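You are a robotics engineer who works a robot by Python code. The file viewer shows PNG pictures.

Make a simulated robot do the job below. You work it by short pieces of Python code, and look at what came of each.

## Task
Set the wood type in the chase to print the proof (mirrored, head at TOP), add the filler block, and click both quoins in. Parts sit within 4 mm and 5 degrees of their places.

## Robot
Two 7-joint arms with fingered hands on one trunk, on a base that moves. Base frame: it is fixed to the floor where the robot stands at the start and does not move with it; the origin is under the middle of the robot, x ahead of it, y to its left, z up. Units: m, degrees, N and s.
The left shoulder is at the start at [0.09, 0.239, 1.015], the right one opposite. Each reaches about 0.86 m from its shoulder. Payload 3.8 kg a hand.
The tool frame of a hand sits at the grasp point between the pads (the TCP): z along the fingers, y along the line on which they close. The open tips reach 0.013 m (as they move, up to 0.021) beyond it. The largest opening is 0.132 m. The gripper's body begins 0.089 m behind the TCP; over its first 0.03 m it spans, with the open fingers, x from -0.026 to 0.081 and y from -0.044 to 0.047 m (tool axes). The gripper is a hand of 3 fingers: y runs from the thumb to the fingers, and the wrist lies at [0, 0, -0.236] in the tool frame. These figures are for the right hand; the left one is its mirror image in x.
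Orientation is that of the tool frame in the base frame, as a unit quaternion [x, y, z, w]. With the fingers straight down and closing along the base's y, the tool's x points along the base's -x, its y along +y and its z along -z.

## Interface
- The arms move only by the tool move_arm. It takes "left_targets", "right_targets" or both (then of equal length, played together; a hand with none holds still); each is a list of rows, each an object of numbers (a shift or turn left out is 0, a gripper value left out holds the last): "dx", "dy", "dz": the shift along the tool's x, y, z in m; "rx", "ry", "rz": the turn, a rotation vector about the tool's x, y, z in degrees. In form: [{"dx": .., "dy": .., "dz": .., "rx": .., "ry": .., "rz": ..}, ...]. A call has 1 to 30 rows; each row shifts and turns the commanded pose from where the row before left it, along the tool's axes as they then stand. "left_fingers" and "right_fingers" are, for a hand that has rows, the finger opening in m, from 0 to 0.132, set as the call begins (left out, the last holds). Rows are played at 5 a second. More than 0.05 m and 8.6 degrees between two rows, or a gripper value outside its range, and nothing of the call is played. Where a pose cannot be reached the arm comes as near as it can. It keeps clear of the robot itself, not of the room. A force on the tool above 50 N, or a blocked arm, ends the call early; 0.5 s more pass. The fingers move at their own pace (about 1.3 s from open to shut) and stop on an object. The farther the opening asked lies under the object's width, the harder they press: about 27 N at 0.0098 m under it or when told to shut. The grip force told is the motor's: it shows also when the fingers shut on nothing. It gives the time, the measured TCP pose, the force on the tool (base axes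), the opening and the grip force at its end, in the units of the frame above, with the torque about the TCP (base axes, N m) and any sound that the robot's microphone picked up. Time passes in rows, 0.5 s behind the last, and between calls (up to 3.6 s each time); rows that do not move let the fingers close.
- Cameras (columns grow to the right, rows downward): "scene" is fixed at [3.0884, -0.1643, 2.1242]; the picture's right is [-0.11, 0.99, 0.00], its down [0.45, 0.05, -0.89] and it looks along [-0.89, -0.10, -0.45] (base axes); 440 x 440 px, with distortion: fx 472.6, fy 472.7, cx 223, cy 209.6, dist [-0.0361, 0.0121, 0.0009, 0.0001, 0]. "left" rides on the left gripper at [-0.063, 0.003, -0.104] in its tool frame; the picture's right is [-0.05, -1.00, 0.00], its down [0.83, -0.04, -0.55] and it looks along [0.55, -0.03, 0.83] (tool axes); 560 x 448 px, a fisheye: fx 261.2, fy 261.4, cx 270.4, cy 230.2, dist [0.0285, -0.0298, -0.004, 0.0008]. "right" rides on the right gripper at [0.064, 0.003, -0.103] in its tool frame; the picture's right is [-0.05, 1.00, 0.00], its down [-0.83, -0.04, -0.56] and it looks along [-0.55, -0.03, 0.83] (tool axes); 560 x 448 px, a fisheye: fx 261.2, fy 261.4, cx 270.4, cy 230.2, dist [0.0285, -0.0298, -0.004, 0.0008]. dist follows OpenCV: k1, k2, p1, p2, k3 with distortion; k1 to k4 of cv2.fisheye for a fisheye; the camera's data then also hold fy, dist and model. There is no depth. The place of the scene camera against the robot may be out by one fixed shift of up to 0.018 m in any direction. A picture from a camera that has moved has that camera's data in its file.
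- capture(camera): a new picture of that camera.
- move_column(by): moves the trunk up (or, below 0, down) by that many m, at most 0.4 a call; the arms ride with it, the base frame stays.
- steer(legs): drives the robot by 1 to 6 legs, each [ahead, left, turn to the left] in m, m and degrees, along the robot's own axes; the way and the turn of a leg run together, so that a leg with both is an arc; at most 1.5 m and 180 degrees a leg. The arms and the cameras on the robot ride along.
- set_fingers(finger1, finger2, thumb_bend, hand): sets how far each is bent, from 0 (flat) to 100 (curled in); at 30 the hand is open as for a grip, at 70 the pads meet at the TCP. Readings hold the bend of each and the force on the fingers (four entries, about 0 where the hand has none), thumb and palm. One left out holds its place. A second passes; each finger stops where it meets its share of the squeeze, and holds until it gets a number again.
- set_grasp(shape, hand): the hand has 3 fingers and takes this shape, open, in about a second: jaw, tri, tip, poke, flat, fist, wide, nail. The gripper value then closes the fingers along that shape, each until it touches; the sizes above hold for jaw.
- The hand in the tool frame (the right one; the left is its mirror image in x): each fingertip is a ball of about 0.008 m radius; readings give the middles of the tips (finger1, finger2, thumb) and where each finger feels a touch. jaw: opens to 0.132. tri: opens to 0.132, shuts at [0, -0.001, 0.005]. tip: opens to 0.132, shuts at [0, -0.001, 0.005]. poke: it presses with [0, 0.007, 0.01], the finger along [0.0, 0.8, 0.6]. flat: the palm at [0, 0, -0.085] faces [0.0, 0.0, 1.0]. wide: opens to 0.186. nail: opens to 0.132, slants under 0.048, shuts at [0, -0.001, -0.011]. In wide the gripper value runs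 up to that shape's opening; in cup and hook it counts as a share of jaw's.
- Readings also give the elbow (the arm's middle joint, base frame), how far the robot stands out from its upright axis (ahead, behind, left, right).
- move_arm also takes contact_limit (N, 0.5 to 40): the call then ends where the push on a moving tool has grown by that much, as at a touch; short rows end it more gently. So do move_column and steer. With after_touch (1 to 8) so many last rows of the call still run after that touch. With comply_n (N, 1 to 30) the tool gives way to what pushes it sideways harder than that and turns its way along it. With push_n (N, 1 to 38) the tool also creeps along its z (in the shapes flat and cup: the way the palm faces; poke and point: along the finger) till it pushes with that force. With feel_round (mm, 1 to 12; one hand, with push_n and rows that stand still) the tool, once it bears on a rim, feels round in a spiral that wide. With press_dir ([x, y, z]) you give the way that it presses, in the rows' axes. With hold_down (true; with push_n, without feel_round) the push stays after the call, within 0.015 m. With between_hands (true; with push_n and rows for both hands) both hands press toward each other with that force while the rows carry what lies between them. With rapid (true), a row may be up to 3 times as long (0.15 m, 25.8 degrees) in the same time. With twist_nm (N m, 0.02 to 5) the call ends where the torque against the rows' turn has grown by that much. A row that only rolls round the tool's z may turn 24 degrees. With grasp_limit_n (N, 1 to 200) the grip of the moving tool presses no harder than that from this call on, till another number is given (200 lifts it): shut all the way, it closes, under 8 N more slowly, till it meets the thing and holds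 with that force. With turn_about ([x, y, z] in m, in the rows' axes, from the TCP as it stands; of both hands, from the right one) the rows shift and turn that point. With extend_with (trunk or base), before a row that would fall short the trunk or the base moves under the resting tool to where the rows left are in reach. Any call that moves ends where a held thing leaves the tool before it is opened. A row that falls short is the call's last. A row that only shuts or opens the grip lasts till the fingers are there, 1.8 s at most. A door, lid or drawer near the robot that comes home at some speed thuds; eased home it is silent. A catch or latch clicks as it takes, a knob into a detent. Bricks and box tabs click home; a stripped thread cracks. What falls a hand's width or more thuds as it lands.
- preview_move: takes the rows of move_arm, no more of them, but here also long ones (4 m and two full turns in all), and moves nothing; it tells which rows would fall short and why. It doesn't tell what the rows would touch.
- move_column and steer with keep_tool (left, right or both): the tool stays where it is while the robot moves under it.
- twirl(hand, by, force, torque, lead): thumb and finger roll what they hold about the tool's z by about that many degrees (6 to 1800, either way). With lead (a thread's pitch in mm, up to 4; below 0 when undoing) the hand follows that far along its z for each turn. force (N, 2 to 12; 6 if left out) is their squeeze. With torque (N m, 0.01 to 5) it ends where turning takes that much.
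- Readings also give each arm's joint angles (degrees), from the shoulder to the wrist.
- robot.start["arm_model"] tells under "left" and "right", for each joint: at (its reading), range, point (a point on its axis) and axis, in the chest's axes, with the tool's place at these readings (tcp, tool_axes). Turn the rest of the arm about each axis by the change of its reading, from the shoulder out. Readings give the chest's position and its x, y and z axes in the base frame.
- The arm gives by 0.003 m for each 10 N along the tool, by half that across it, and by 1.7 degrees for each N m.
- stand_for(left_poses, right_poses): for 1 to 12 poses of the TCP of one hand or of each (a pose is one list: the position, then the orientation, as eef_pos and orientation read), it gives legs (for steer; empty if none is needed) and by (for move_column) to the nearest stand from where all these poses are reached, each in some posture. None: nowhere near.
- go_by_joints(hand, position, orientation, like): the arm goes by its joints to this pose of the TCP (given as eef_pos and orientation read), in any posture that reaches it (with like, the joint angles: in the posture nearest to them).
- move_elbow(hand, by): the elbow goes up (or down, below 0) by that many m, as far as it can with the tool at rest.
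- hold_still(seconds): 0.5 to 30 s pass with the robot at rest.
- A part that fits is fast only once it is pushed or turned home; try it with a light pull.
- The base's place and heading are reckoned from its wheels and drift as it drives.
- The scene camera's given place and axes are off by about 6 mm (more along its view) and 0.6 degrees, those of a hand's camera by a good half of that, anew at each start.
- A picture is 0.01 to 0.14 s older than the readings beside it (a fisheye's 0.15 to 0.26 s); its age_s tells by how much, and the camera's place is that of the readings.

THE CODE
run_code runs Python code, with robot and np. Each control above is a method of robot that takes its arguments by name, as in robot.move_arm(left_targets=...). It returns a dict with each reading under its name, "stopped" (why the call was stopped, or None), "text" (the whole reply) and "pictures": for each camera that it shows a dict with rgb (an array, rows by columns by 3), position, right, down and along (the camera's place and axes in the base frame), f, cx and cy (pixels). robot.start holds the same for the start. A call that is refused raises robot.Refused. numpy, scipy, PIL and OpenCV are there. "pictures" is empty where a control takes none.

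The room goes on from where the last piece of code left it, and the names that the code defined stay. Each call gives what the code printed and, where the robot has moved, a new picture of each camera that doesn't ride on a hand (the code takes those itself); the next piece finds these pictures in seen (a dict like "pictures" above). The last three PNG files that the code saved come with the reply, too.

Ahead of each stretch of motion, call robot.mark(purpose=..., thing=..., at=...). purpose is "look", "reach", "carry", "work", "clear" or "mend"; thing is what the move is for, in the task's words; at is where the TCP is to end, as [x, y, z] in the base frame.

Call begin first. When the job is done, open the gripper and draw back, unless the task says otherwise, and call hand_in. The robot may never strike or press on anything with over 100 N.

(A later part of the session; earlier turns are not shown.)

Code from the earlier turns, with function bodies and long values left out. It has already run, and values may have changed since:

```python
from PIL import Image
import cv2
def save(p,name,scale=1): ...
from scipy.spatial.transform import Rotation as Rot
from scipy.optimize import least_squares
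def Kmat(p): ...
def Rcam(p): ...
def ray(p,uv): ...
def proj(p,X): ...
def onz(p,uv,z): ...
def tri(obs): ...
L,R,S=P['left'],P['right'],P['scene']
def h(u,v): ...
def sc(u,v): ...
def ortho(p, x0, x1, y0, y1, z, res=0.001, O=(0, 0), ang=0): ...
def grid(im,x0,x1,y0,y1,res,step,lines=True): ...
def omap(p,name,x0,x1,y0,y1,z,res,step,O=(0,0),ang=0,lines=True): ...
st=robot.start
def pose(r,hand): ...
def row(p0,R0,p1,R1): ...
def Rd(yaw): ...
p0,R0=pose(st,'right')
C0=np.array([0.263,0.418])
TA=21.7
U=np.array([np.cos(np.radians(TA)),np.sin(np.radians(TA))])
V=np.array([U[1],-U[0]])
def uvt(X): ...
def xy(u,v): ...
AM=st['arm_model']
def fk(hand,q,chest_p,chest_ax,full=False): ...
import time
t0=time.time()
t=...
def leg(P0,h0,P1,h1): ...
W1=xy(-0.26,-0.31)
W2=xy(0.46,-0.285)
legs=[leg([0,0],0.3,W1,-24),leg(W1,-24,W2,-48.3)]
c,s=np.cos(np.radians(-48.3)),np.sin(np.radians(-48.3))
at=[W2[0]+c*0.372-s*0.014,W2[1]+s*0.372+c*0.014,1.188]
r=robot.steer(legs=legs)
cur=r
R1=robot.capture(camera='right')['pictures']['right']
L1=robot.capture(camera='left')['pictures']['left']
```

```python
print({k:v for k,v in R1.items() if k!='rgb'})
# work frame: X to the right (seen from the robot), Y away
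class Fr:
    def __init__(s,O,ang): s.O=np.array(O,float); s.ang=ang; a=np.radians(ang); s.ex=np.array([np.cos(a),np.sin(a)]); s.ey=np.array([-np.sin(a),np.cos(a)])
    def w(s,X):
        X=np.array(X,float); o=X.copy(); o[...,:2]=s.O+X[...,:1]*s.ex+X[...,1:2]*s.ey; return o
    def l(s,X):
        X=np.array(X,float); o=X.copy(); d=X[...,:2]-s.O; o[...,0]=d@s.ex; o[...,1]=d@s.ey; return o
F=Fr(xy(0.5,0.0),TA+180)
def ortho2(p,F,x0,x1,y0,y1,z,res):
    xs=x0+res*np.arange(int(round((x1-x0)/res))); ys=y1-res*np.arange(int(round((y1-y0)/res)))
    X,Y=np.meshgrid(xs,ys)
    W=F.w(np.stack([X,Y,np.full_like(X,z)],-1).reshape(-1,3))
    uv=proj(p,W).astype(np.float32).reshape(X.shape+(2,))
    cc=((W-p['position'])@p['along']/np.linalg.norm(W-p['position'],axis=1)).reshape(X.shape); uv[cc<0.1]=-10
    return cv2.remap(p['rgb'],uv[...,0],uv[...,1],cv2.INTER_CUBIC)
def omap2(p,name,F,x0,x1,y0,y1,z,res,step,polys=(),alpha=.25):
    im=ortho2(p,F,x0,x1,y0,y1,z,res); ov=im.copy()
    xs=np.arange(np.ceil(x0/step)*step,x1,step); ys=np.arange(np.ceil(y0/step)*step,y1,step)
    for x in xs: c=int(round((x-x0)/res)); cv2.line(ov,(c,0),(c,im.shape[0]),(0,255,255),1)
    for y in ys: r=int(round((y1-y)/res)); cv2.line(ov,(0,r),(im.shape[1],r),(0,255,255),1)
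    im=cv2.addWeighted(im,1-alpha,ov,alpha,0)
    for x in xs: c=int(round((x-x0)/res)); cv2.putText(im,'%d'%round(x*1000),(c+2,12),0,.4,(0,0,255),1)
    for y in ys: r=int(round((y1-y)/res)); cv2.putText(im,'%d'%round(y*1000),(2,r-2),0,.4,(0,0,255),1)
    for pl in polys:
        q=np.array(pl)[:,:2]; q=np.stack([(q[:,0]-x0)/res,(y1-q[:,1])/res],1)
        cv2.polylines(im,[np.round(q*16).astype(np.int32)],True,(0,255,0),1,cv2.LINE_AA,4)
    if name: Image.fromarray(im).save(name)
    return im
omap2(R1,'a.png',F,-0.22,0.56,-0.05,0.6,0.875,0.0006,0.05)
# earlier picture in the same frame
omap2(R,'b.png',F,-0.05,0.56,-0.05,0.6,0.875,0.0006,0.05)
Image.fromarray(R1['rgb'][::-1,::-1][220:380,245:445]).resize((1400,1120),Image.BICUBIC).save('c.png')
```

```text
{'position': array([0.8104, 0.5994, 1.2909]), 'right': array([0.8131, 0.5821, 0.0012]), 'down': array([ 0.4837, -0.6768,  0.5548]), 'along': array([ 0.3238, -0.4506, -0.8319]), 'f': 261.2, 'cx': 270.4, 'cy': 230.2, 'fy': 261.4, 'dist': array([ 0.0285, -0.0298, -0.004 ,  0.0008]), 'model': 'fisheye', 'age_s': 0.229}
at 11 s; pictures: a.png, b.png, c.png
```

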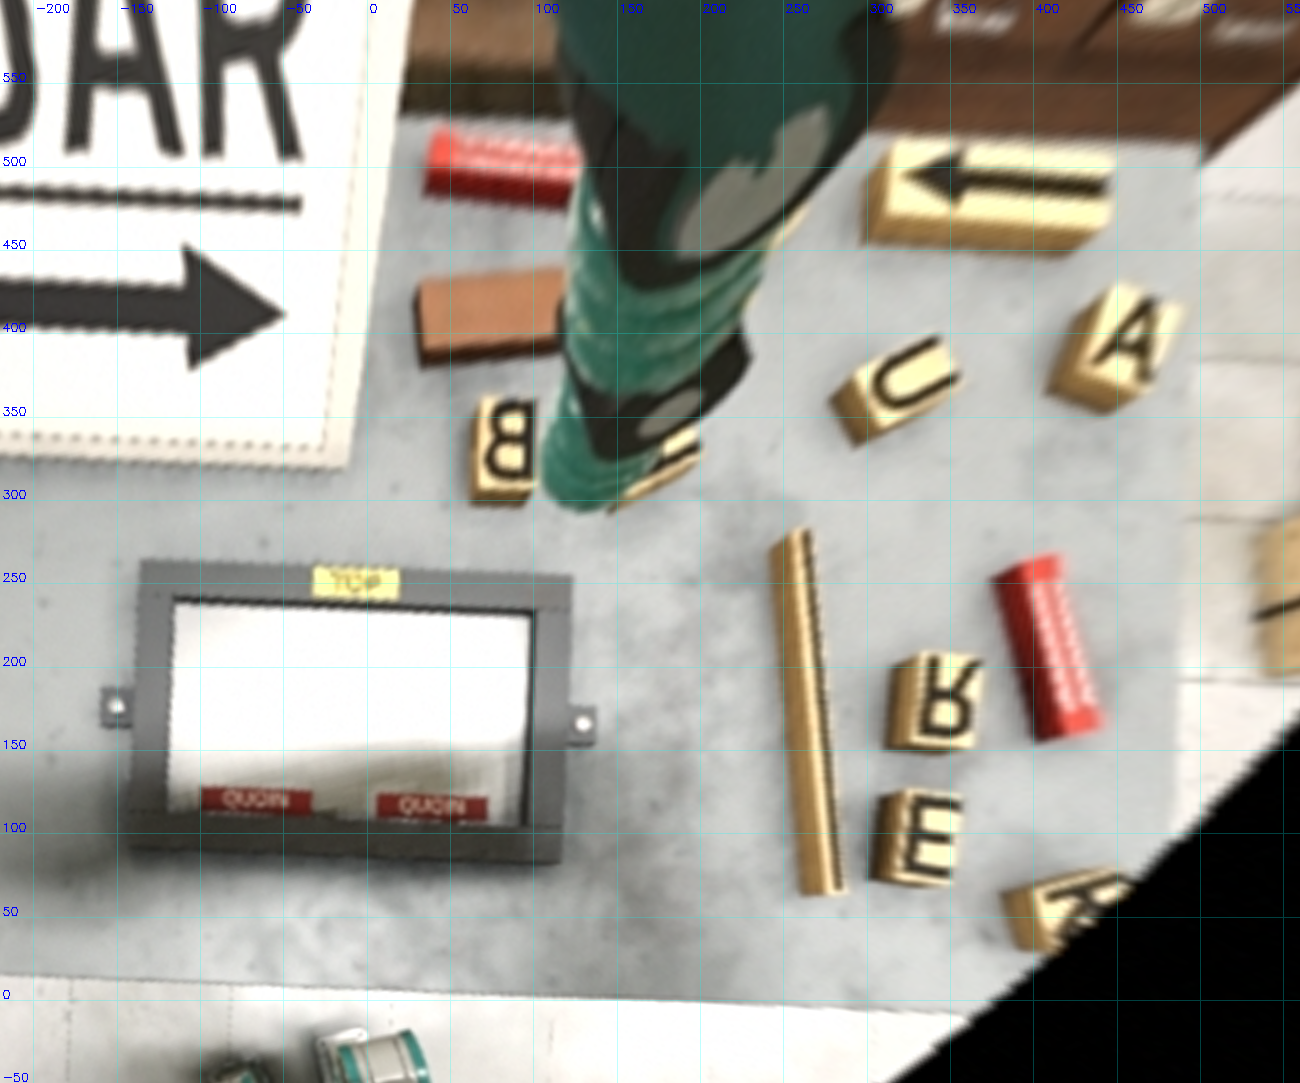

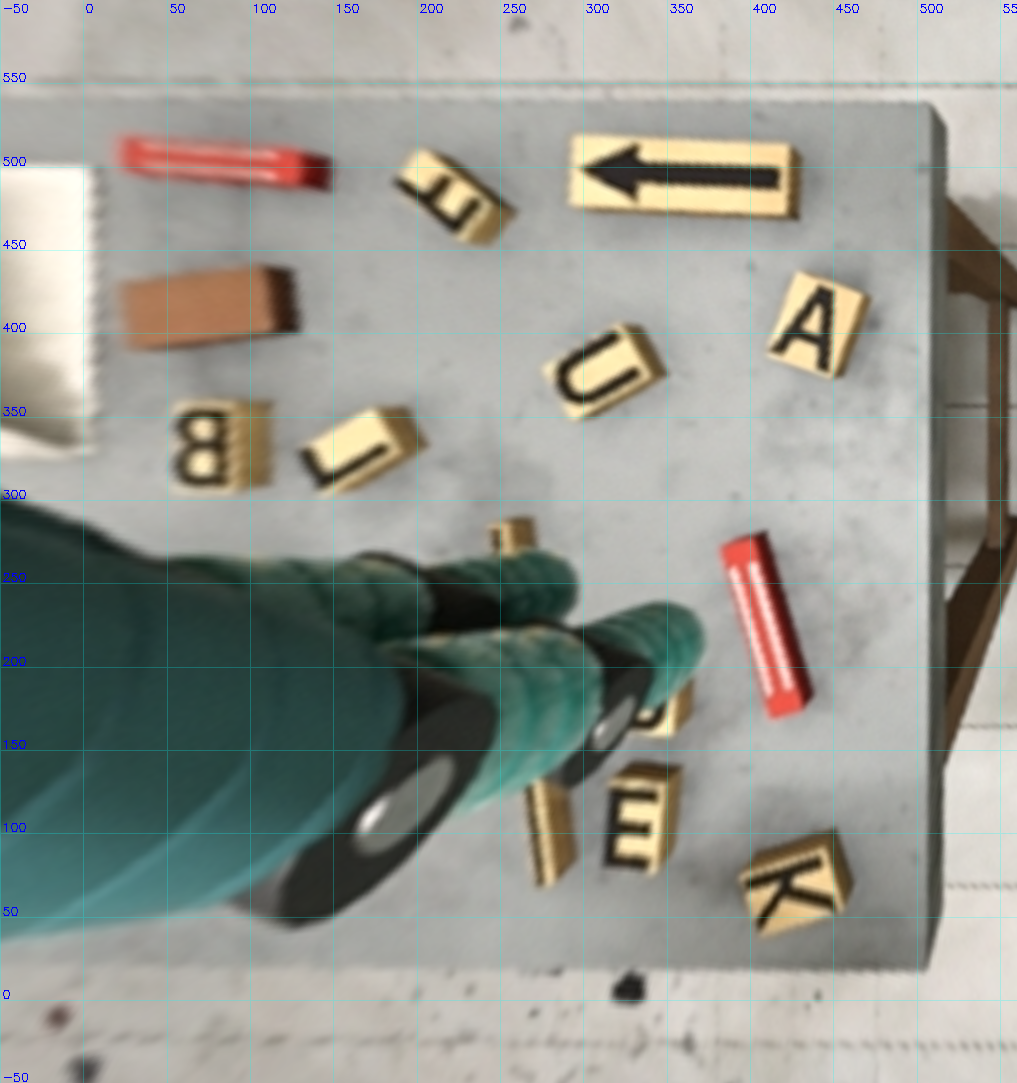

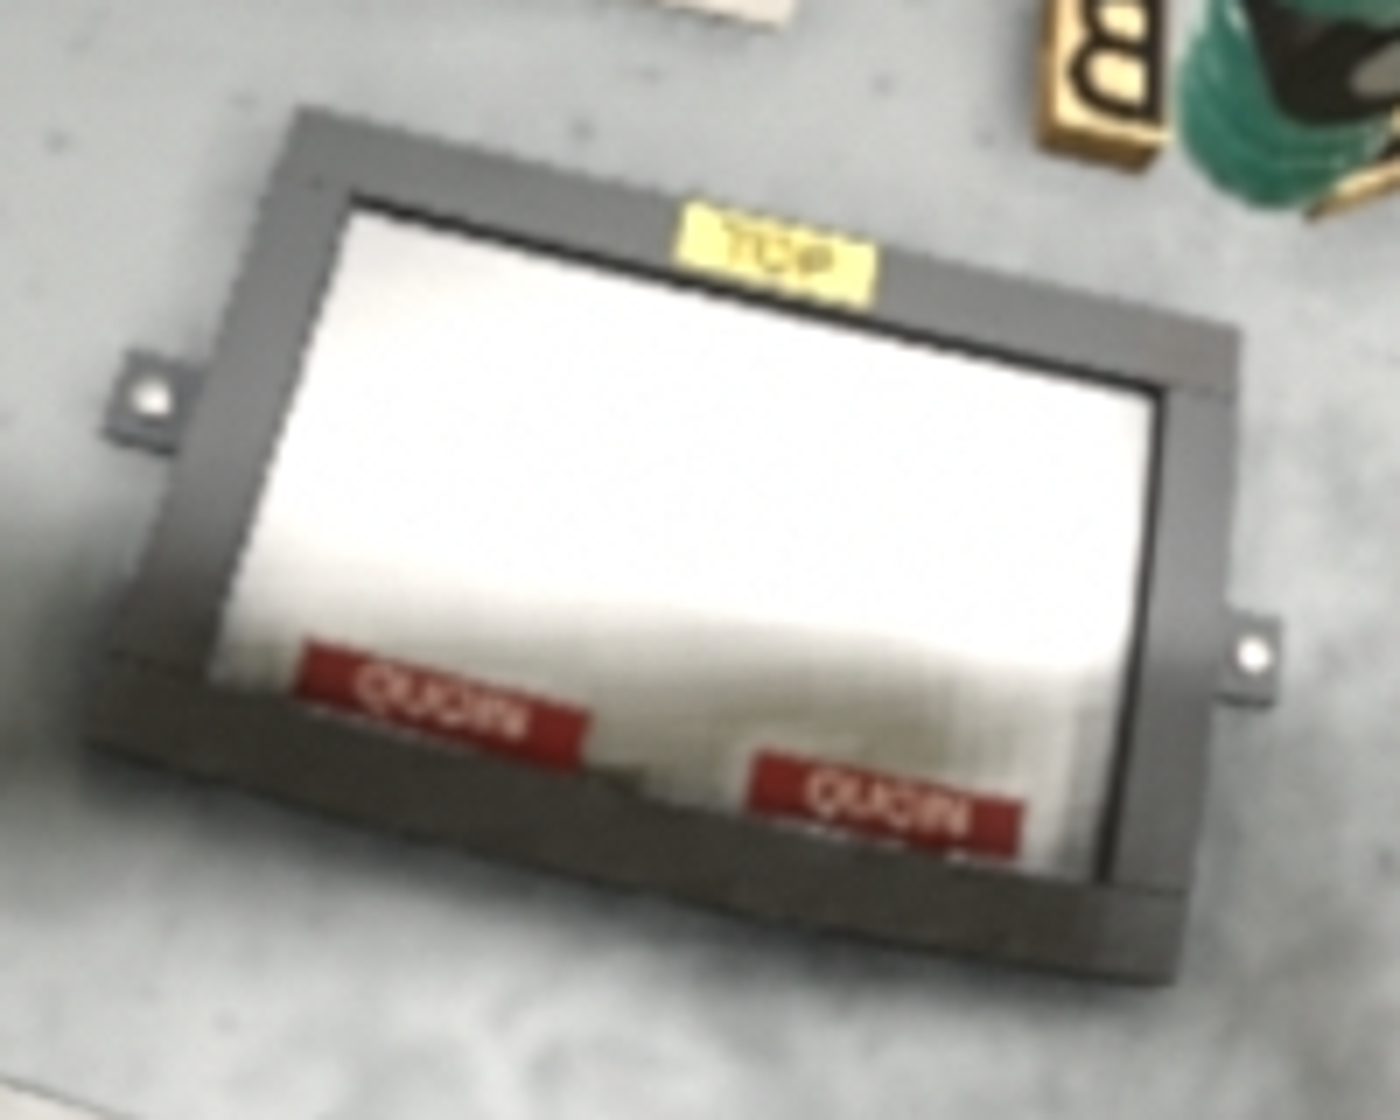

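```python
def Rpsi(psi,F_=None):
    F_=F_ or F
    return Rd(F_.ang+psi-90)
def psi_of(Rr,F_=None):
    F_=F_ or F
    y=Rr.as_matrix()[:,1]; return (np.degrees(np.arctan2(y[1],y[0]))-F_.ang)%360
def pv(seq,r0=None,hand='right'):
    p,Rr=pose(r0 or cur,hand); ps=psi_of(Rr); rows=[]; idx=[]
    for k,(X,Y,Z,psi) in enumerate(seq):
        n=max(1,int(np.ceil(abs(psi-ps)/100)))
        pa=p.copy(); pb=F.w([X,Y,Z])
        for i in range(1,n+1):
            p1=pa+(pb-pa)*i/n; R1_=Rpsi(ps+(psi-ps)*i/n)
            rows.append(row(p,Rr,p1,R1_)); p,Rr=p1,R1_; idx.append(k)
        ps=psi
    t=robot.preview_move(**{hand+'_targets':rows})['text']
    print(idx,t.split('\n')[0])
print(F.l(pose(cur,'right')[0]),psi_of(pose(cur,'right')[1]))
pv([(0.43,0.055,0.96,198),(0.43,0.055,0.88,198),(0.43,0.055,0.93,198),(0.08,0.205,0.93,88),(0.08,0.205,0.88,88),(0.08,0.205,0.93,88),(0.342,0.098,0.93,86),(0.342,0.098,0.88,86),(0.342,0.098,0.93,86),(0.045,0.205,0.93,268),(0.045,0.205,0.88,268)])
for q in [(0.165,0.325,210),(0.325,0.37,210),(0.455,0.397,252),(0.455,0.397,72),(0.325,0.37,30),(0.35,0.18,268),(0.35,0.18,88),(0.375,0.492,268),(0.375,0.492,88),(0.075,0.412,270),(0.085,0.505,266),(0.342,0.098,266)]:
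    print(q); pv([(0.0,0.2,0.93,q[2]),(q[0],q[1],0.93,q[2]),(q[0],q[1],0.88,q[2])])
```

```text
[-0.0899  0.0953  1.189 ] 196.8609292945999
[0, 1, 2, 3, 3, 4, 5, 6, 7, 8, 9, 9, 10] right hand would fall short: row 1, 2, 3, 4, 9 (row 1: joint 2, 6 at its end (1 is at the shoulder); short by 0.056 m and 0.0 degrees; another posture of the arm reaches the last pose; with extend_with the robot looks for a place from which the rows are in reach)
(0.165, 0.325, 210)
[0, 1, 2] every row is in reach
(0.325, 0.37, 210)
[0, 1, 2] every row is in reach
(0.455, 0.397, 252)
[0, 1, 2] every row is in reach
(0.455, 0.397, 72)
[0, 0, 1, 2] every row is in reach
(0.325, 0.37, 30)
[0, 0, 1, 2] every row is in reach
(0.35, 0.18, 268)
[0, 1, 2] every row is in reach
(0.35, 0.18, 88)
[0, 0, 1, 2] every row is in reach
(0.375, 0.492, 268)
[0, 1, 2] right hand would fall short: row 2, 3 (row 2: joint 7 at its end (1 is at the shoulder); short by 0.013 m and 0.0 degrees; another posture of the arm reaches the last pose; with extend_with the robot looks for a place from which the rows are in reach)
(0.375, 0.492, 88)
[0, 0, 1, 2] every row is in reach
(0.075, 0.412, 270)
[0, 1, 2] every row is in reach
(0.085, 0.505, 266)
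[0, 1, 2] right hand would fall short: row 2 (row 2: the arm is stretched; short by 0.008 m and 0.0 degrees; another posture of the arm reaches the last pose; with extend_with the robot looks for a place from which the rows are in reach)
(0.342, 0.098, 266)
[0, 1, 2] right hand would fall short: row 3 (row 3: joint 2, 4 at its end (1 is at the shoulder); short by 0.018 m and 0.0 degrees; another posture of the arm reaches the last pose; with extend_with the robot looks for a place from which the rows are in reach)
at 11 s; pictures: scene
```

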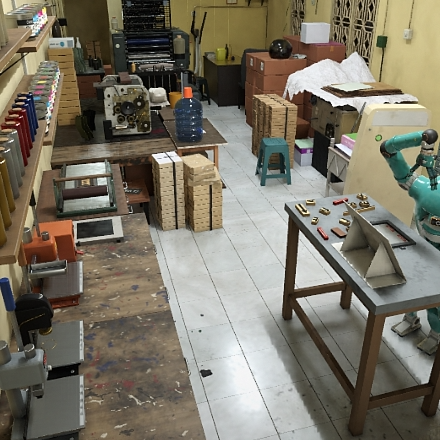

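```python
rng=np.array(AM['right']['range'])
def ik(p,Rr,q0,cp,ca,hand='right',w=1e-4,margin=2):
    rg=np.array(AM[hand]['range']); q0=np.clip(q0,rg[:,0]+margin+.01,rg[:,1]-margin-.01)
    def f(q):
        pos,Rt=fk(hand,q,cp,ca)
        return np.r_[(pos-p)*10,(Rot.from_matrix(Rt)*Rr.inv()).as_rotvec(),w*(q-q0)/10]
    s=least_squares(f,q0,bounds=(rg[:,0]+margin,rg[:,1]-margin),x_scale=30)
    return s.x,np.linalg.norm(s.fun[:3])/10,np.degrees(np.linalg.norm(s.fun[3:6]))
rs=np.random.default_rng(0)
for nm,X in [('K',(0.43,0.055,0.88,198)),('K',(0.43,0.055,0.94,198)),('E',(0.342,0.098,0.88,86)),('E',(0.342,0.098,0.94,86)),('R',(0.35,0.18,0.88,88)),('ch',(0.08,0.205,0.88,88)),('chq',(0.04,0.11,0.88,88))]:
    print(nm,X)
    sols=[]
    for i in range(14):
        q0=np.array(cur['right_joint angles']) if i==0 else rs.uniform(rng[:,0],rng[:,1])
        q,ep,er=ik(F.w(X[:3]),Rpsi(X[3]),q0,cur['chest position'],cur['chest axes'],margin=0)
        if ep<0.001 and er<0.3 or i==0:
            el=fk('right',q,cur['chest position'],cur['chest axes'],True)[2][3]
            print('  ',i,np.round(q),round(ep,4),round(er,1),F.l(el).round(2))
    print(robot.stand_for(right_poses=[list(F.w(X[:3]))+list(Rpsi(X[3]).as_quat())])['text'])
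```

```text
K (0.43, 0.055, 0.88, 198)
   0 [ 128.  147.  -90.  138.  107. -108.  -72.] 0.0114 14.5 [ 0.54 -0.14  1.08]
   4 [-29.  61.  87. 139. -75. 115. 108.] 0.0 0.0 [ 0.56 -0.18  0.99]
   5 [-29.  61.  87. 139. -75. 115. 108.] 0.0 0.0 [ 0.56 -0.18  0.98]
   6 [118.  33.  84. 141.  74. 103. -61.] 0.0 0.0 [0.2  0.23 1.04]
   10 [ -30.   61.   87.  139.  105. -114.  -72.] 0.0 0.0 [ 0.56 -0.18  0.99]
   13 [-29.  61.  87. 139. -75. 115. 108.] 0.0 0.0 [ 0.56 -0.18  0.98]
legs: []
by: 0.0
K (0.43, 0.055, 0.94, 198)
   0 [ 128.  147.  -76.  134.  116. -115.  -73.] 0.0122 11.4 [ 0.54 -0.14  1.09]
   2 [115.  38.  71. 136.  64. 115. -65.] 0.0 0.0 [0.23 0.23 1.04]
   5 [-66.  61. 109. 134. -62.  95.  99.] 0.0 0.0 [ 0.54 -0.22  1.13]
   7 [115.  38.  71. 136.  64. 115. -65.] 0.0 0.0 [0.23 0.23 1.04]
   8 [115.  38.  71. 136.  64. 115. -65.] 0.0 0.0 [0.23 0.23 1.04]
   10 [ -39.   66.  101.  134.  115. -115.  -71.] 0.0 0.0 [ 0.57 -0.17  1.04]
   11 [ 115.   38.   71.  136. -116. -115.  115.] 0.0 0.0 [0.23 0.23 1.04]
   12 [ 126.   35.   74.  136. -117. -103.  121.] 0.0 0.0 [0.2  0.22 1.09]
   13 [128.  34.  74. 136.  63. 102. -59.] 0.0 0.0 [0.19 0.22 1.1 ]
legs: []
by: 0.0
E (0.342, 0.098, 0.88, 86)
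   0 [ 167.  145. -111.  144.  105. -115.   58.] 0.0016 2.1 [ 0.54 -0.08  0.99]
   2 [  -8.   77.   68.  142.  -71.  115. -115.] 0.0 0.0 [ 0.56 -0.06  0.98]
   3 [-66.  80. 103. 142. 110. -85.  54.] 0.0 0.0 [ 0.55 -0.11  1.13]
legs: []
by: 0.0
E (0.342, 0.098, 0.94, 86)
   0 [ 146.  138.  -83.  141.  118. -110.   58.] 0.0 0.0 [ 0.55 -0.08  1.06]
   1 [170.   9. 100. 141.  49.  68.  96.] 0.0 0.0 [0.06 0.06 1.27]
   2 [120.  15.  66. 141.  60. 115.  65.] 0.0 0.0 [0.1  0.2  1.04]
   5 [145.   8.  83. 141.  58.  90.  80.] 0.0 0.0 [0.05 0.15 1.16]
   6 [ 142.  139.  -81.  141.  119. -108.   57.] 0.0 0.0 [ 0.55 -0.09  1.07]
   8 [ -18.   85.   86.  136.  -61.  115. -114.] 0.0 0.0 [ 0.56 -0.05  1.04]
   10 [ 151.  138.  -87.  141.  -62.  112. -121.] 0.0 0.0 [ 0.55 -0.08  1.05]
   11 [ 134.  139.  -75.  141.  120. -105.   55.] 0.0 0.0 [ 0.55 -0.1   1.09]
   13 [ 122.  142.  -67.  141.  -58.   99. -129.] 0.0 0.0 [ 0.54 -0.12  1.12]
legs: []
by: 0.0
R (0.35, 0.18, 0.88, 88)
   0 [139. 130. -98. 131. 104. -95.  48.] 0.0 0.0 [ 0.54 -0.05  1.08]
   1 [ -21.   90.   68.  126.  103. -101.   52.] 0.0 0.0 [ 0.55 -0.03  1.05]
   2 [   6.   83.   51.  127.  100. -115.   55.] 0.0 0.0 [ 0.55 -0.    0.99]
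   3 [108. 131. -75. 131. 110. -84.  45.] 0.0 0.0 [ 0.53 -0.06  1.14]
   4 [114.   9.  79. 131.  81. 115.  83.] 0.0 0.0 [0.08 0.19 0.99]
   5 [ 62. 144. -45. 129. 127. -62.  32.] 0.0 0.0 [ 0.46 -0.07  1.24]
   6 [ 170.   20.  121.  131. -124.  -54.  -74.] 0.0 0.0 [0.11 0.1  1.28]
   8 [114.   9.  79. 131.  81. 115.  83.] 0.0 0.0 [0.08 0.19 0.99]
   10 [128.   7.  90. 131.  77.  99.  86.] 0.0 0.0 [0.06 0.18 1.06]
   12 [-38.  92.  80. 126. 105. -95.  50.] 0.0 0.0 [ 0.55 -0.04  1.08]
   13 [ -17.   89.   65.  126.  103. -103.   52.] 0.0 0.0 [ 0.55 -0.03  1.04]
legs: []
by: 0.0
ch (0.08, 0.205, 0.88, 88)
   0 [142.  79. -98. 124. 110. -79.  90.] 0.0 0.0 [0.37 0.17 1.16]
   1 [112.  75. -61. 124. -77.  96. -85.] 0.0 0.0 [0.38 0.19 1.08]
   3 [ 167.   72. -130.  124.  -62.   64.  -97.] 0.0 0.0 [0.35 0.14 1.24]
   4 [127.  79. -80. 124. -73.  87. -87.] 0.0 0.0 [0.38 0.18 1.12]
   5 [-16. 145.  55. 116. 122. -69.  79.] 0.0 0.0 [0.35 0.12 1.21]
   6 [  93.   63.  -34.  123.   96. -115.   98.] 0.0 0.0 [0.35 0.21 0.99]
   9 [  97.   67.  -40.  123.   99. -110.   98.] 0.0 0.0 [0.36 0.2  1.01]
   11 [104.  72. -50. 124. -79. 103. -84.] 0.0 0.0 [0.37 0.2  1.04]
   12 [ 170.   70. -135.  124.  -60.   61.  -99.] 0.0 0.0 [0.34 0.13 1.25]
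   13 [130.  79. -83. 124. -73.  86. -88.] 0.0 0.0 [0.38 0.18 1.13]
legs: []
by: 0.0
chq (0.04, 0.11, 0.88, 88)
   0 [149.  69. -99. 136. 113. -73. 110.] 0.0 0.0 [0.32 0.17 1.19]
   1 [-38. 147.  90. 128. -68.  80. -74.] 0.0001 0.2 [0.33 0.15 1.16]
   7 [-38. 147.  90. 128. 112. -80. 106.] 0.0001 0.2 [0.33 0.15 1.16]
   9 [-38. 147.  90. 128. -68.  80. -74.] 0.0001 0.2 [0.33 0.15 1.16]
legs: []
by: 0.0
at 11 s; pictures: scene
```

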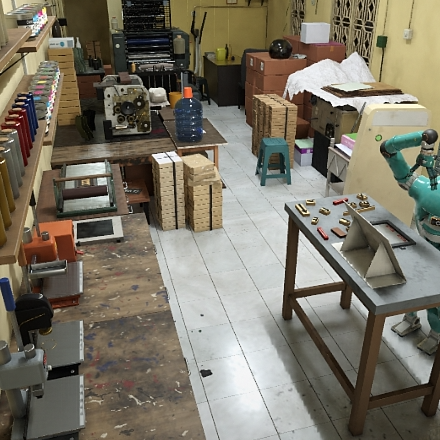

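```python
def base_F(r):
    b=r['robot x, y, heading']; q=F.l(np.array(b[:2])); return q[0],q[1],(b[2]-F.ang)%360
print(base_F(cur))
def pvs(stand,seq):
    bx,by,bh=base_F(cur); sx,sy,sh=stand; a=np.radians(bh-sh); c,s=np.cos(a),np.sin(a)
    out=[]
    for X,Y,Z,psi in seq:
        dx,dy=X-sx,Y-sy
        out.append((bx+c*dx-s*dy,by+s*dx+c*dy,Z,psi+bh-sh))
    pv(out)
def pp(a,b): return [(a[0],a[1],0.94,a[2]),(a[0],a[1],0.865,a[2]),(a[0],a[1],0.92,a[2]),(b[0],b[1],0.92,b[2]),(b[0],b[1],0.87,b[2]),(b[0],b[1],0.92,b[2])]
for stand in [(0.05,-0.256,85),(0.07,-0.25,84),(0.05,-0.27,88)]:
    print('stand',stand)
    pvs(stand,pp((0.43,0.055,198),(0.08,0.205,88))+pp((0.342,0.098,86),(0.045,0.205,268)))
    pvs(stand,pp((0.165,0.325,210),(0.01,0.205,268))+pp((0.325,0.37,210),(-0.02,0.205,268))+pp((0.455,0.397,252),(-0.06,0.205,268)))
    pvs(stand,pp((0.35,0.18,268),(-0.1,0.205,88))+pp((0.272,0.175,185),(-0.01,0.16,268)))
```

```text
(np.float64(0.03316811190192342), np.float64(-0.25571208077598706), 107.10000000000002)
stand (0.05, -0.256, 85)
[0, 1, 2, 3, 3, 4, 5, 6, 7, 8, 9, 9, 10, 11] every row is in reach
[0, 1, 2, 3, 4, 5, 6, 7, 8, 9, 10, 11, 12, 13, 14, 15, 16, 17] every row is in reach
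[0, 1, 2, 3, 3, 4, 5, 6, 7, 8, 9, 10, 11] every row is in reach
stand (0.07, -0.25, 84)
[0, 1, 2, 3, 3, 4, 5, 6, 7, 8, 9, 9, 10, 11] every row is in reach
[0, 1, 2, 3, 4, 5, 6, 7, 8, 9, 10, 11, 12, 13, 14, 15, 16, 17] every row is in reach
[0, 1, 2, 3, 3, 4, 5, 6, 7, 8, 9, 10, 11] every row is in reach
stand (0.05, -0.27, 88)
[0, 1, 2, 3, 3, 4, 5, 6, 7, 8, 9, 9, 10, 11] every row is in reach
[0, 1, 2, 3, 4, 5, 6, 7, 8, 9, 10, 11, 12, 13, 14, 15, 16, 17] every row is in reach
[0, 1, 2, 3, 3, 4, 5, 6, 7, 8, 9, 10, 11] every row is in reach
at 11 s; pictures: scene
```

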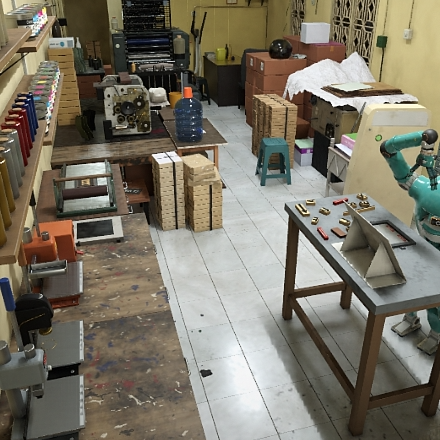

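```python
b=cur['robot x, y, heading']
lg=leg(b[:2],b[2],F.w(np.array([0.05,-0.26])),F.ang+85-360); print(lg)
robot.mark(purpose='reach',thing='wood type K',at=[float(a) for a in F.w([0.43,0.055,0.865])])
cur=robot.steer(legs=[lg]); print(cur['text']); print(base_F(cur))
R2=robot.capture(camera='right')['pictures']['right']; L2=robot.capture(camera='left')['pictures']['left']
omap2(R2,'a.png',F,-0.22,0.56,-0.05,0.6,0.875,0.0006,0.05)
save(L2,'l1.png',2)
```

```text
[-0.006075649168893397, -0.016387608173124516, -22.10000000000001]
time: 12.9
left_eef_pos: [1.0696, 0.5974, 1.064]
left_orientation: [0.606, 0.796, 0.0, 0.0]
left_contact_force: [-0.1, -0.1, 0.8]
left_ft_torque: [0.01, 0.03, -0.03]
left_finger_gap: 0.1316
left_finger_force: 0.1
left_shape: jaw
left_bend: [30.0, 30.0, 30.0]
left_finger forces: [0.0, 0.0, 0.0, 0.1, 0.1, 0.1]
left_fingertips: [[-0.0122, 0.0737, 0.0052], [0.012, 0.0739, 0.0049], [-0.0005, -0.0748, 0.0038]]
left_joint angles: [66.6, 132.6, -11.8, 106.2, -47.0, 103.6, -66.9]
left_elbow: [1.0861, 0.8825, 1.2103]
right_eef_pos: [0.7004, 0.4711, 1.1878]
right_orientation: [0.606, 0.796, 0.0, 0.001]
right_contact_force: [0.6, 0.5, 0.6]
right_ft_torque: [0.02, 0.04, -0.01]
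right_finger_gap: 0.1318
right_finger_force: 0.1
right_shape: jaw
right_bend: [30.0, 30.0, 30.0]
right_finger forces: [0.1, 0.1, 0.1, 0.1, 0.1, 0.0]
right_fingertips: [[0.0115, 0.0747, 0.0054], [-0.0121, 0.0736, 0.005], [-0.0003, -0.0747, 0.0037]]
right_joint angles: [165.1, 40.7, -72.8, 73.8, 132.5, -115.2, -7.6]
right_elbow: [0.4394, 0.4551, 1.2816]
trunk travel left (down, up): [-0.325, 0.157]
robot x, y, heading: [0.5871, 0.8278, -74.5]
stands out: [0.437, 0.283, 0.574, 0.311]
chest position: [0.5994, 0.7777, 1.0245]
chest axes: [[0.2296, -0.8265, -0.5141], [0.9635, 0.2675, 0.0002], [0.1374, -0.4954, 0.8578]]
(np.float64(0.04734591243499723), np.float64(-0.2609236037822082), 83.80000000000001)
at 13 s; pictures: scene, a.png, l1.png
```

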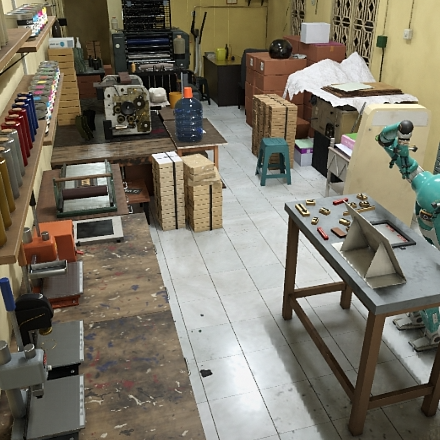

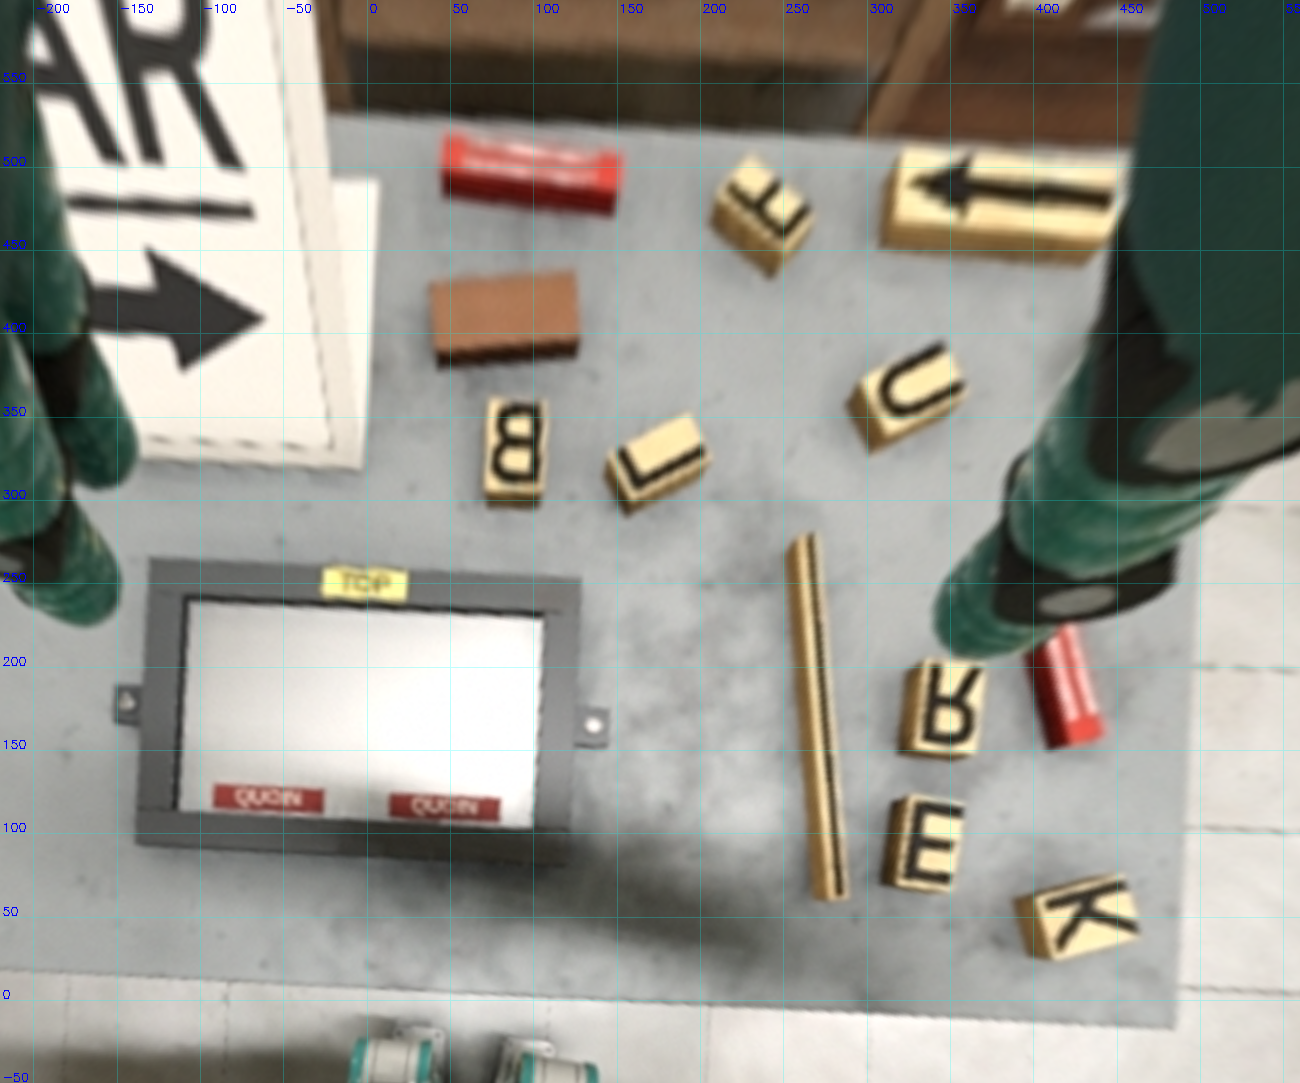

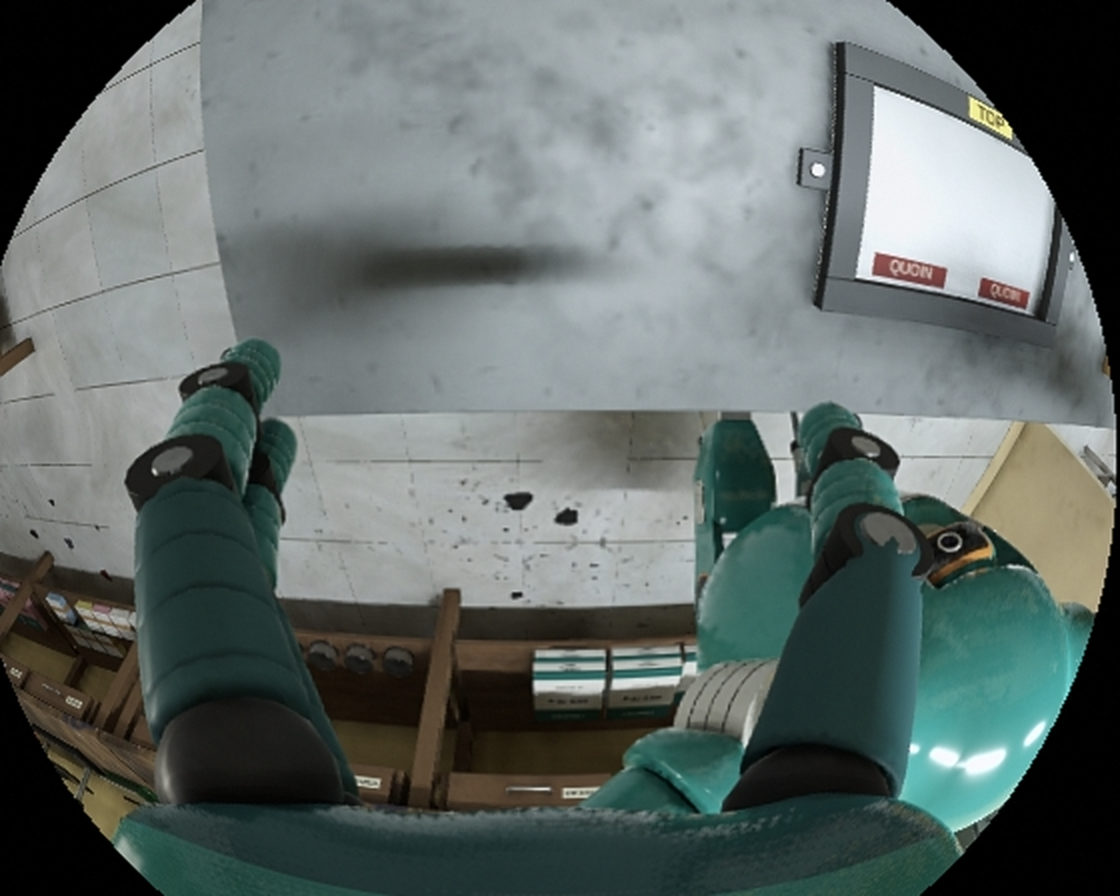

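```python
def camR_tool(p,r,hand='right'):
    pos,Rr=pose(r,hand); return Rr.inv().apply(p['position']-pos), Rr.inv().as_matrix()@Rcam(p)
print(camR_tool(R2,cur), camR_tool(R,st))
p_,R_=pose(cur,'right')
CMD={'p':p_.copy(),'R':Rpsi(psi_of(R_)),'psi':psi_of(R_)}
LOG=[]
def path(wps,start,vmax=0.045,wmax=8.3,rad=0.02,ease=True):
    pts=np.array([start]+[list(w) for w in wps],float)
    # rounded polyline, dense
    dense=[pts[0]]
    for i in range(1,len(pts)-1):
        a,b,c=pts[i-1],pts[i],pts[i+1]
        la=np.linalg.norm((b-a)[:3]); lc=np.linalg.norm((c-b)[:3])
        fa=min(.5 if i>1 else .9,rad/max(la,1e-6)); fc=min(.5 if i<len(pts)-2 else .9,rad/max(lc,1e-6))
        A=b+(a-b)*fa; Cc=b+(c-b)*fc
        for t in np.linspace(0,1,12): dense.append((1-t)**2*A+2*t*(1-t)*b+t*t*Cc)
    dense.append(pts[-1]); dense=np.array(dense)
    d=np.diff(dense,axis=0); cost=np.maximum(np.linalg.norm(d[:,:3],axis=1)/vmax,np.abs(d[:,3])/wmax)
    S_=np.r_[0,np.cumsum(cost+1e-9)]; T=S_[-1]
    if ease and T>1.2:
        n=int(np.ceil(T+1.0)); w=np.ones(n); w[0]=.6; w[-1]=.4
        if n>30: n=int(np.ceil(T)); w=np.ones(n)
    else:
        n=max(1,int(np.ceil(T))); w=np.ones(n)
    s=np.cumsum(w)/w.sum()*T
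    return np.stack([np.interp(s,S_,dense[:,k]) for k in range(4)],1)
def here():
    q=F.l(CMD['p']); return [q[0],q[1],q[2],CMD['psi']]
def play(P_,fingers=None,quiet=False,**kw):
    global cur
    p,Rr=CMD['p'],CMD['R']; rows=[]
    for X,Y,Z,psi in P_:
        p1=F.w([X,Y,Z]); R1_=Rpsi(psi); rows.append(row(p,Rr,p1,R1_)); p,Rr=p1,R1_
    a=dict(right_targets=rows,**kw)
    if fingers is not None: a['right_fingers']=float(fingers)
    cur=robot.move_arm(**a)
    mp,mR=pose(cur,'right')
    if cur['stopped'] or 'push_n' in kw or 'comply_n' in kw:
        ps=psi_of(mR); ps=ps+360*round((P_[-1][3]-ps)/360)
        CMD.update(p=mp.copy(),R=mR,psi=ps)
    else: CMD.update(p=p,R=Rr,psi=P_[-1][3])
    LOG.append((p,Rr,cur))
    if not quiet: rep(len(rows),p,Rr)
    return cur
def rep(n=0,p=None,Rr=None):
    mp,mR=pose(cur,'right'); f=np.array(cur['right_contact_force']); fl=[f[:2]@F.ex,f[:2]@F.ey,f[2]]
    s='t %.1f rows %d stop %s | pos %s psi %.1f'%(cur['time'],n,cur['stopped'],np.round(F.l(mp)*1000,1),psi_of(mR))
    if p is not None: s+=' err %s %s'%(np.round((F.l(mp)-F.l(p))*1000,1),np.round((Rr.inv()*mR).as_rotvec(degrees=True),1))
    s+=' | F %s T %s gap %.1f grip %.1f'%(np.round(fl,1),cur['right_ft_torque'],cur['right_finger_gap']*1000,cur['right_finger_force'])
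    print(s); print('   q',cur['right_joint angles'],'tips',np.round(np.array(cur['right_fingertips'])*1000,1).tolist(),'ff',cur['right_finger forces'],'chest z',cur['chest position'][2])
    known=('time','left_','right_','trunk travel','robot x','stands out','chest ')
    for ln in cur['text'].split('\n'):
        if not ln.startswith(known) or 'touch' in ln or 'mean' in ln: print('   >',ln)
def go(wps,fingers=None,vmax=0.045,wmax=8.3,rad=0.02,ease=True,hold=0,**kw):
    P_=path(wps,here(),vmax,wmax,rad,ease)
    if hold: P_=np.r_[P_,[P_[-1]]*hold]
    return play(P_,fingers,**kw)
VIEWS={}
def snap(name,cam='right'):
    r=robot.capture(camera=cam); p=dict(r['pictures'][cam]); p['cam']=cam
    p['rd']=cur; p['cmd']=(CMD['p'].copy(),CMD['R']); p['r']={k:v for k,v in r.items() if k!='pictures'}
    VIEWS[name]=p; return p
snap('R2'); snap('L2','left'); print(VIEWS['R2']['r'].keys())
def mark(purpose,thing,X): robot.mark(purpose=purpose,thing=thing,at=[float(a) for a in F.w(list(X[:3]))])
mark('reach','wood type K',(0.432,0.05,0.865))
pv([(0.35,0.065,1.03,192),(0.432,0.05,0.935,195)])
go([(0.36,0.065,1.04,192),(0.432,0.05,0.935,195)],fingers=0.085,rad=0.08)
p=snap('K0'); Image.fromarray(p['rgb'][::-1,::-1]).resize((1400,1120),Image.LANCZOS).save('r1.png')
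```

```text
(array([ 0.0641,  0.0027, -0.1033]), array([[-0.0527, -0.8319, -0.5524],
       [ 0.9986, -0.0438, -0.0292],
       [ 0.0001, -0.5532,  0.8329]])) (array([ 0.0627,  0.0047, -0.1024]), array([[-0.0532, -0.8316, -0.5529],
       [ 0.9986, -0.0444, -0.0293],
       [-0.0002, -0.5537,  0.8327]]))
dict_keys(['stopped', 'text', 'taken'])
[0, 1] every row is in reach
t 15.7 rows 12 stop None | pos [431.1  50.6 935.7] psi 194.8 err [-0.9  0.6  0.7] [-0.4  0.1  0.2] | F [ 0.5 -0.1  0. ] T [-0.02, 0.0, -0.02] gap 85.5 grip 0.0
   q [124.3, 115.4, -71.2, 131.5, 116.3, -96.9, -64.4] tips [[12.3, 50.0, 5.5], [-12.7, 50.2, 6.5], [-0.1, -52.0, 3.4]] ff [0.1, 0.0, 0.0, 0.0, 0.1, 0.0] chest z 1.0246
   > right joints allow a turn about the tool's z of: [230.0, -100.0]
at 16 s; pictures: scene, r1.png
```

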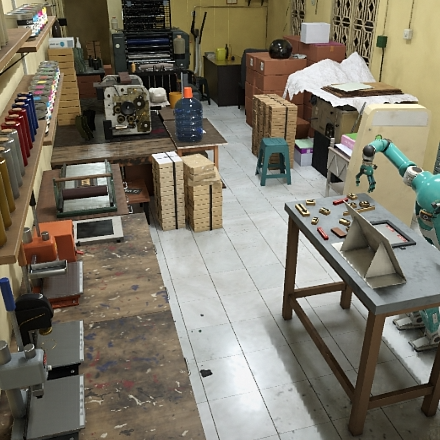

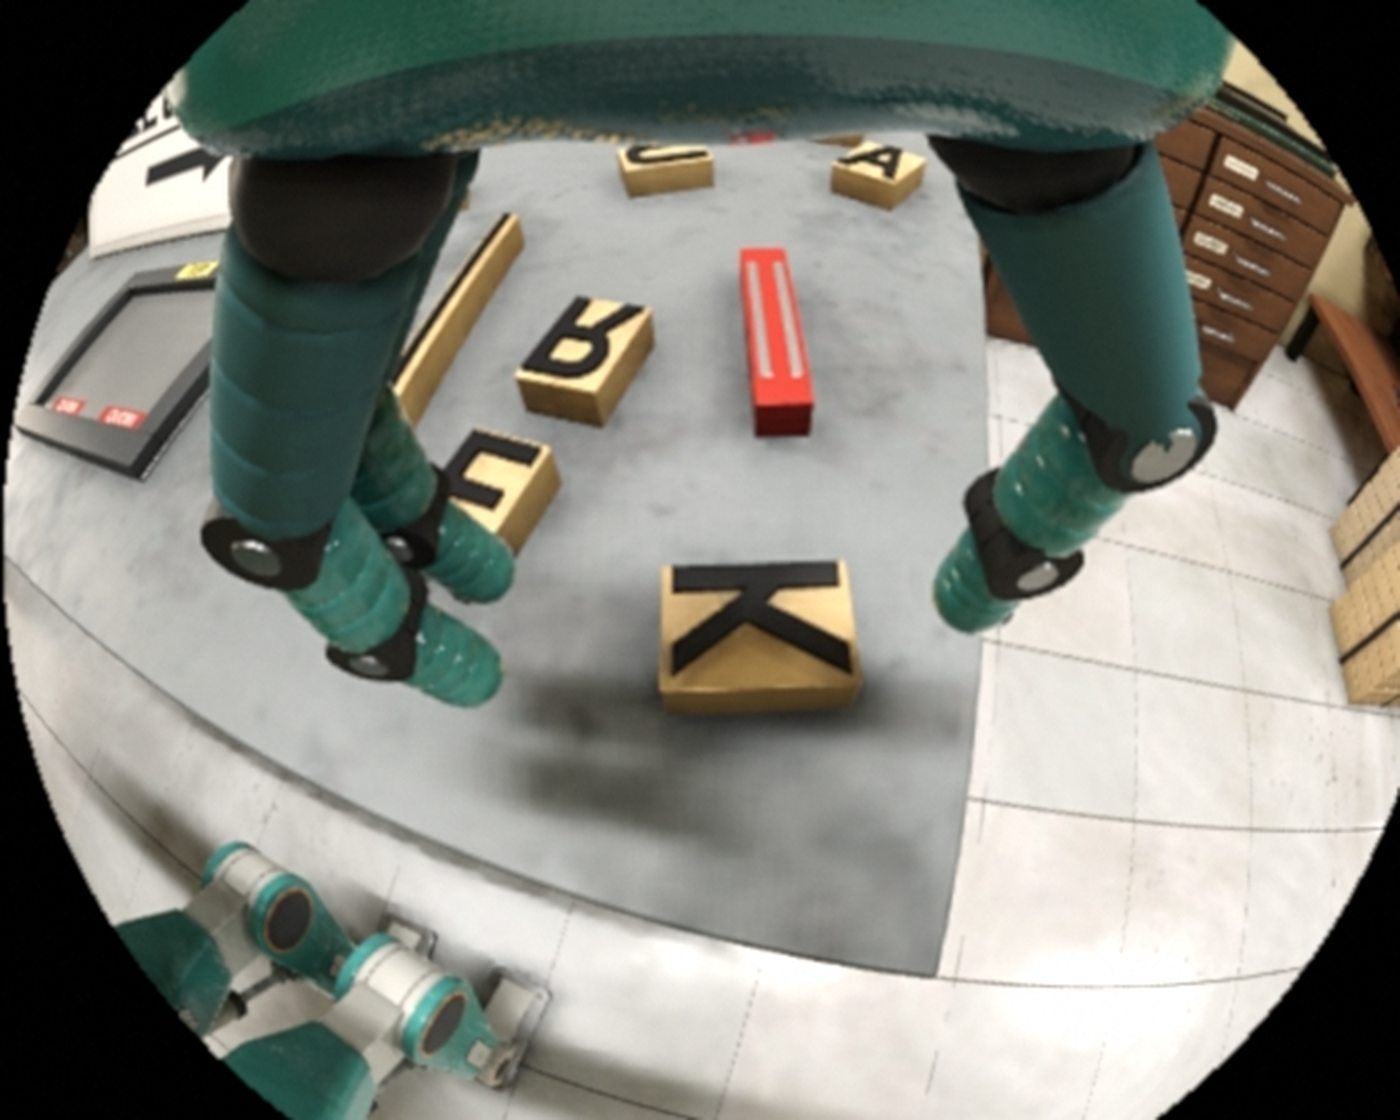

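```python
print(VIEWS['K0']['r']); print(camR_tool(VIEWS['K0'],cur))
def zoom(p,box,sc_=6,lines=(),pts=(),circ=(),name=None,flip=False,ticks=10,gamma=1.0):
    u0,v0,u1,v1=[int(round(a)) for a in box]
    M=np.array([[sc_,0,-u0*sc_],[0,sc_,-v0*sc_]],float)
    im=cv2.warpAffine(p['rgb'],M,((u1-u0)*sc_,(v1-v0)*sc_),flags=cv2.INTER_CUBIC)
    if gamma!=1: im=(255*(im/255.)**gamma).astype(np.uint8)
    T=lambda q:np.round((np.array(q)-[u0,v0])*sc_*16).astype(np.int32)
    for l in lines: cv2.polylines(im,[T(l)],False,(0,255,0),1,cv2.LINE_AA,4)
    for q in pts: cv2.circle(im,tuple(int(a) for a in T(q)),32,(255,0,255),-1,cv2.LINE_AA,4)
    for u in range((u0//ticks+1)*ticks,u1,ticks):
        cv2.line(im,((u-u0)*sc_,0),((u-u0)*sc_,8),(255,0,0),1); cv2.putText(im,str(u),((u-u0)*sc_-12,20),0,.4,(255,0,0),1)
    for v in range((v0//ticks+1)*ticks,v1,ticks):
        cv2.line(im,(0,(v-v0)*sc_),(8,(v-v0)*sc_),(255,0,0),1); cv2.putText(im,str(v),(10,(v-v0)*sc_+4),0,.4,(255,0,0),1)
    if name: Image.fromarray(im).save(name)
    return im
def sphere_outline(p,c,r=0.008):
    d=c-p['position']; D=np.linalg.norm(d); d=d/D; a=np.cross(d,[0,0,1.]); a/=np.linalg.norm(a); b=np.cross(d,a)
    t=np.linspace(0,2*np.pi,40)[:,None]; s=r/D
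    return proj(p,p['position']+D*(d*np.sqrt(1-s*s)+s*(a*np.cos(t)+b*np.sin(t))))
p=VIEWS['K0']
TC=np.array([0.0638,0.003,-0.1031]); RC=camR_tool(R2,LOG and VIEWS['R2']['rd'])[1]
def toolcam(p,TC_=None,RC_=None):
    q=dict(p); TC_=TC if TC_ is None else TC_; RC_=RC if RC_ is None else RC_
    q.update(position=TC_,right=RC_[:,0],down=RC_[:,1],along=RC_[:,2]); return q
q=toolcam(p)
zoom(p,(140,140,420,270),5,lines=[sphere_outline(q,np.array(t)) for t in cur['right_fingertips']],name='a.png')
q=toolcam(VIEWS['R2'])
zoom(VIEWS['R2'],(100,140,460,270),4,lines=[sphere_outline(q,np.array(t)) for t in VIEWS['R2']['rd']['right_fingertips']],name='b.png')
zoom(p,(200,150,310,235),12,name='c.png')
```

```text
{'stopped': None, 'text': 'taken', 'taken': ''}
(array([ 0.0643,  0.0039, -0.103 ]), array([[-0.051 , -0.8302, -0.5549],
       [ 0.9987, -0.0405, -0.0312],
       [ 0.0033, -0.5558,  0.8313]]))
at 16 s; pictures: a.png, b.png, c.png
```

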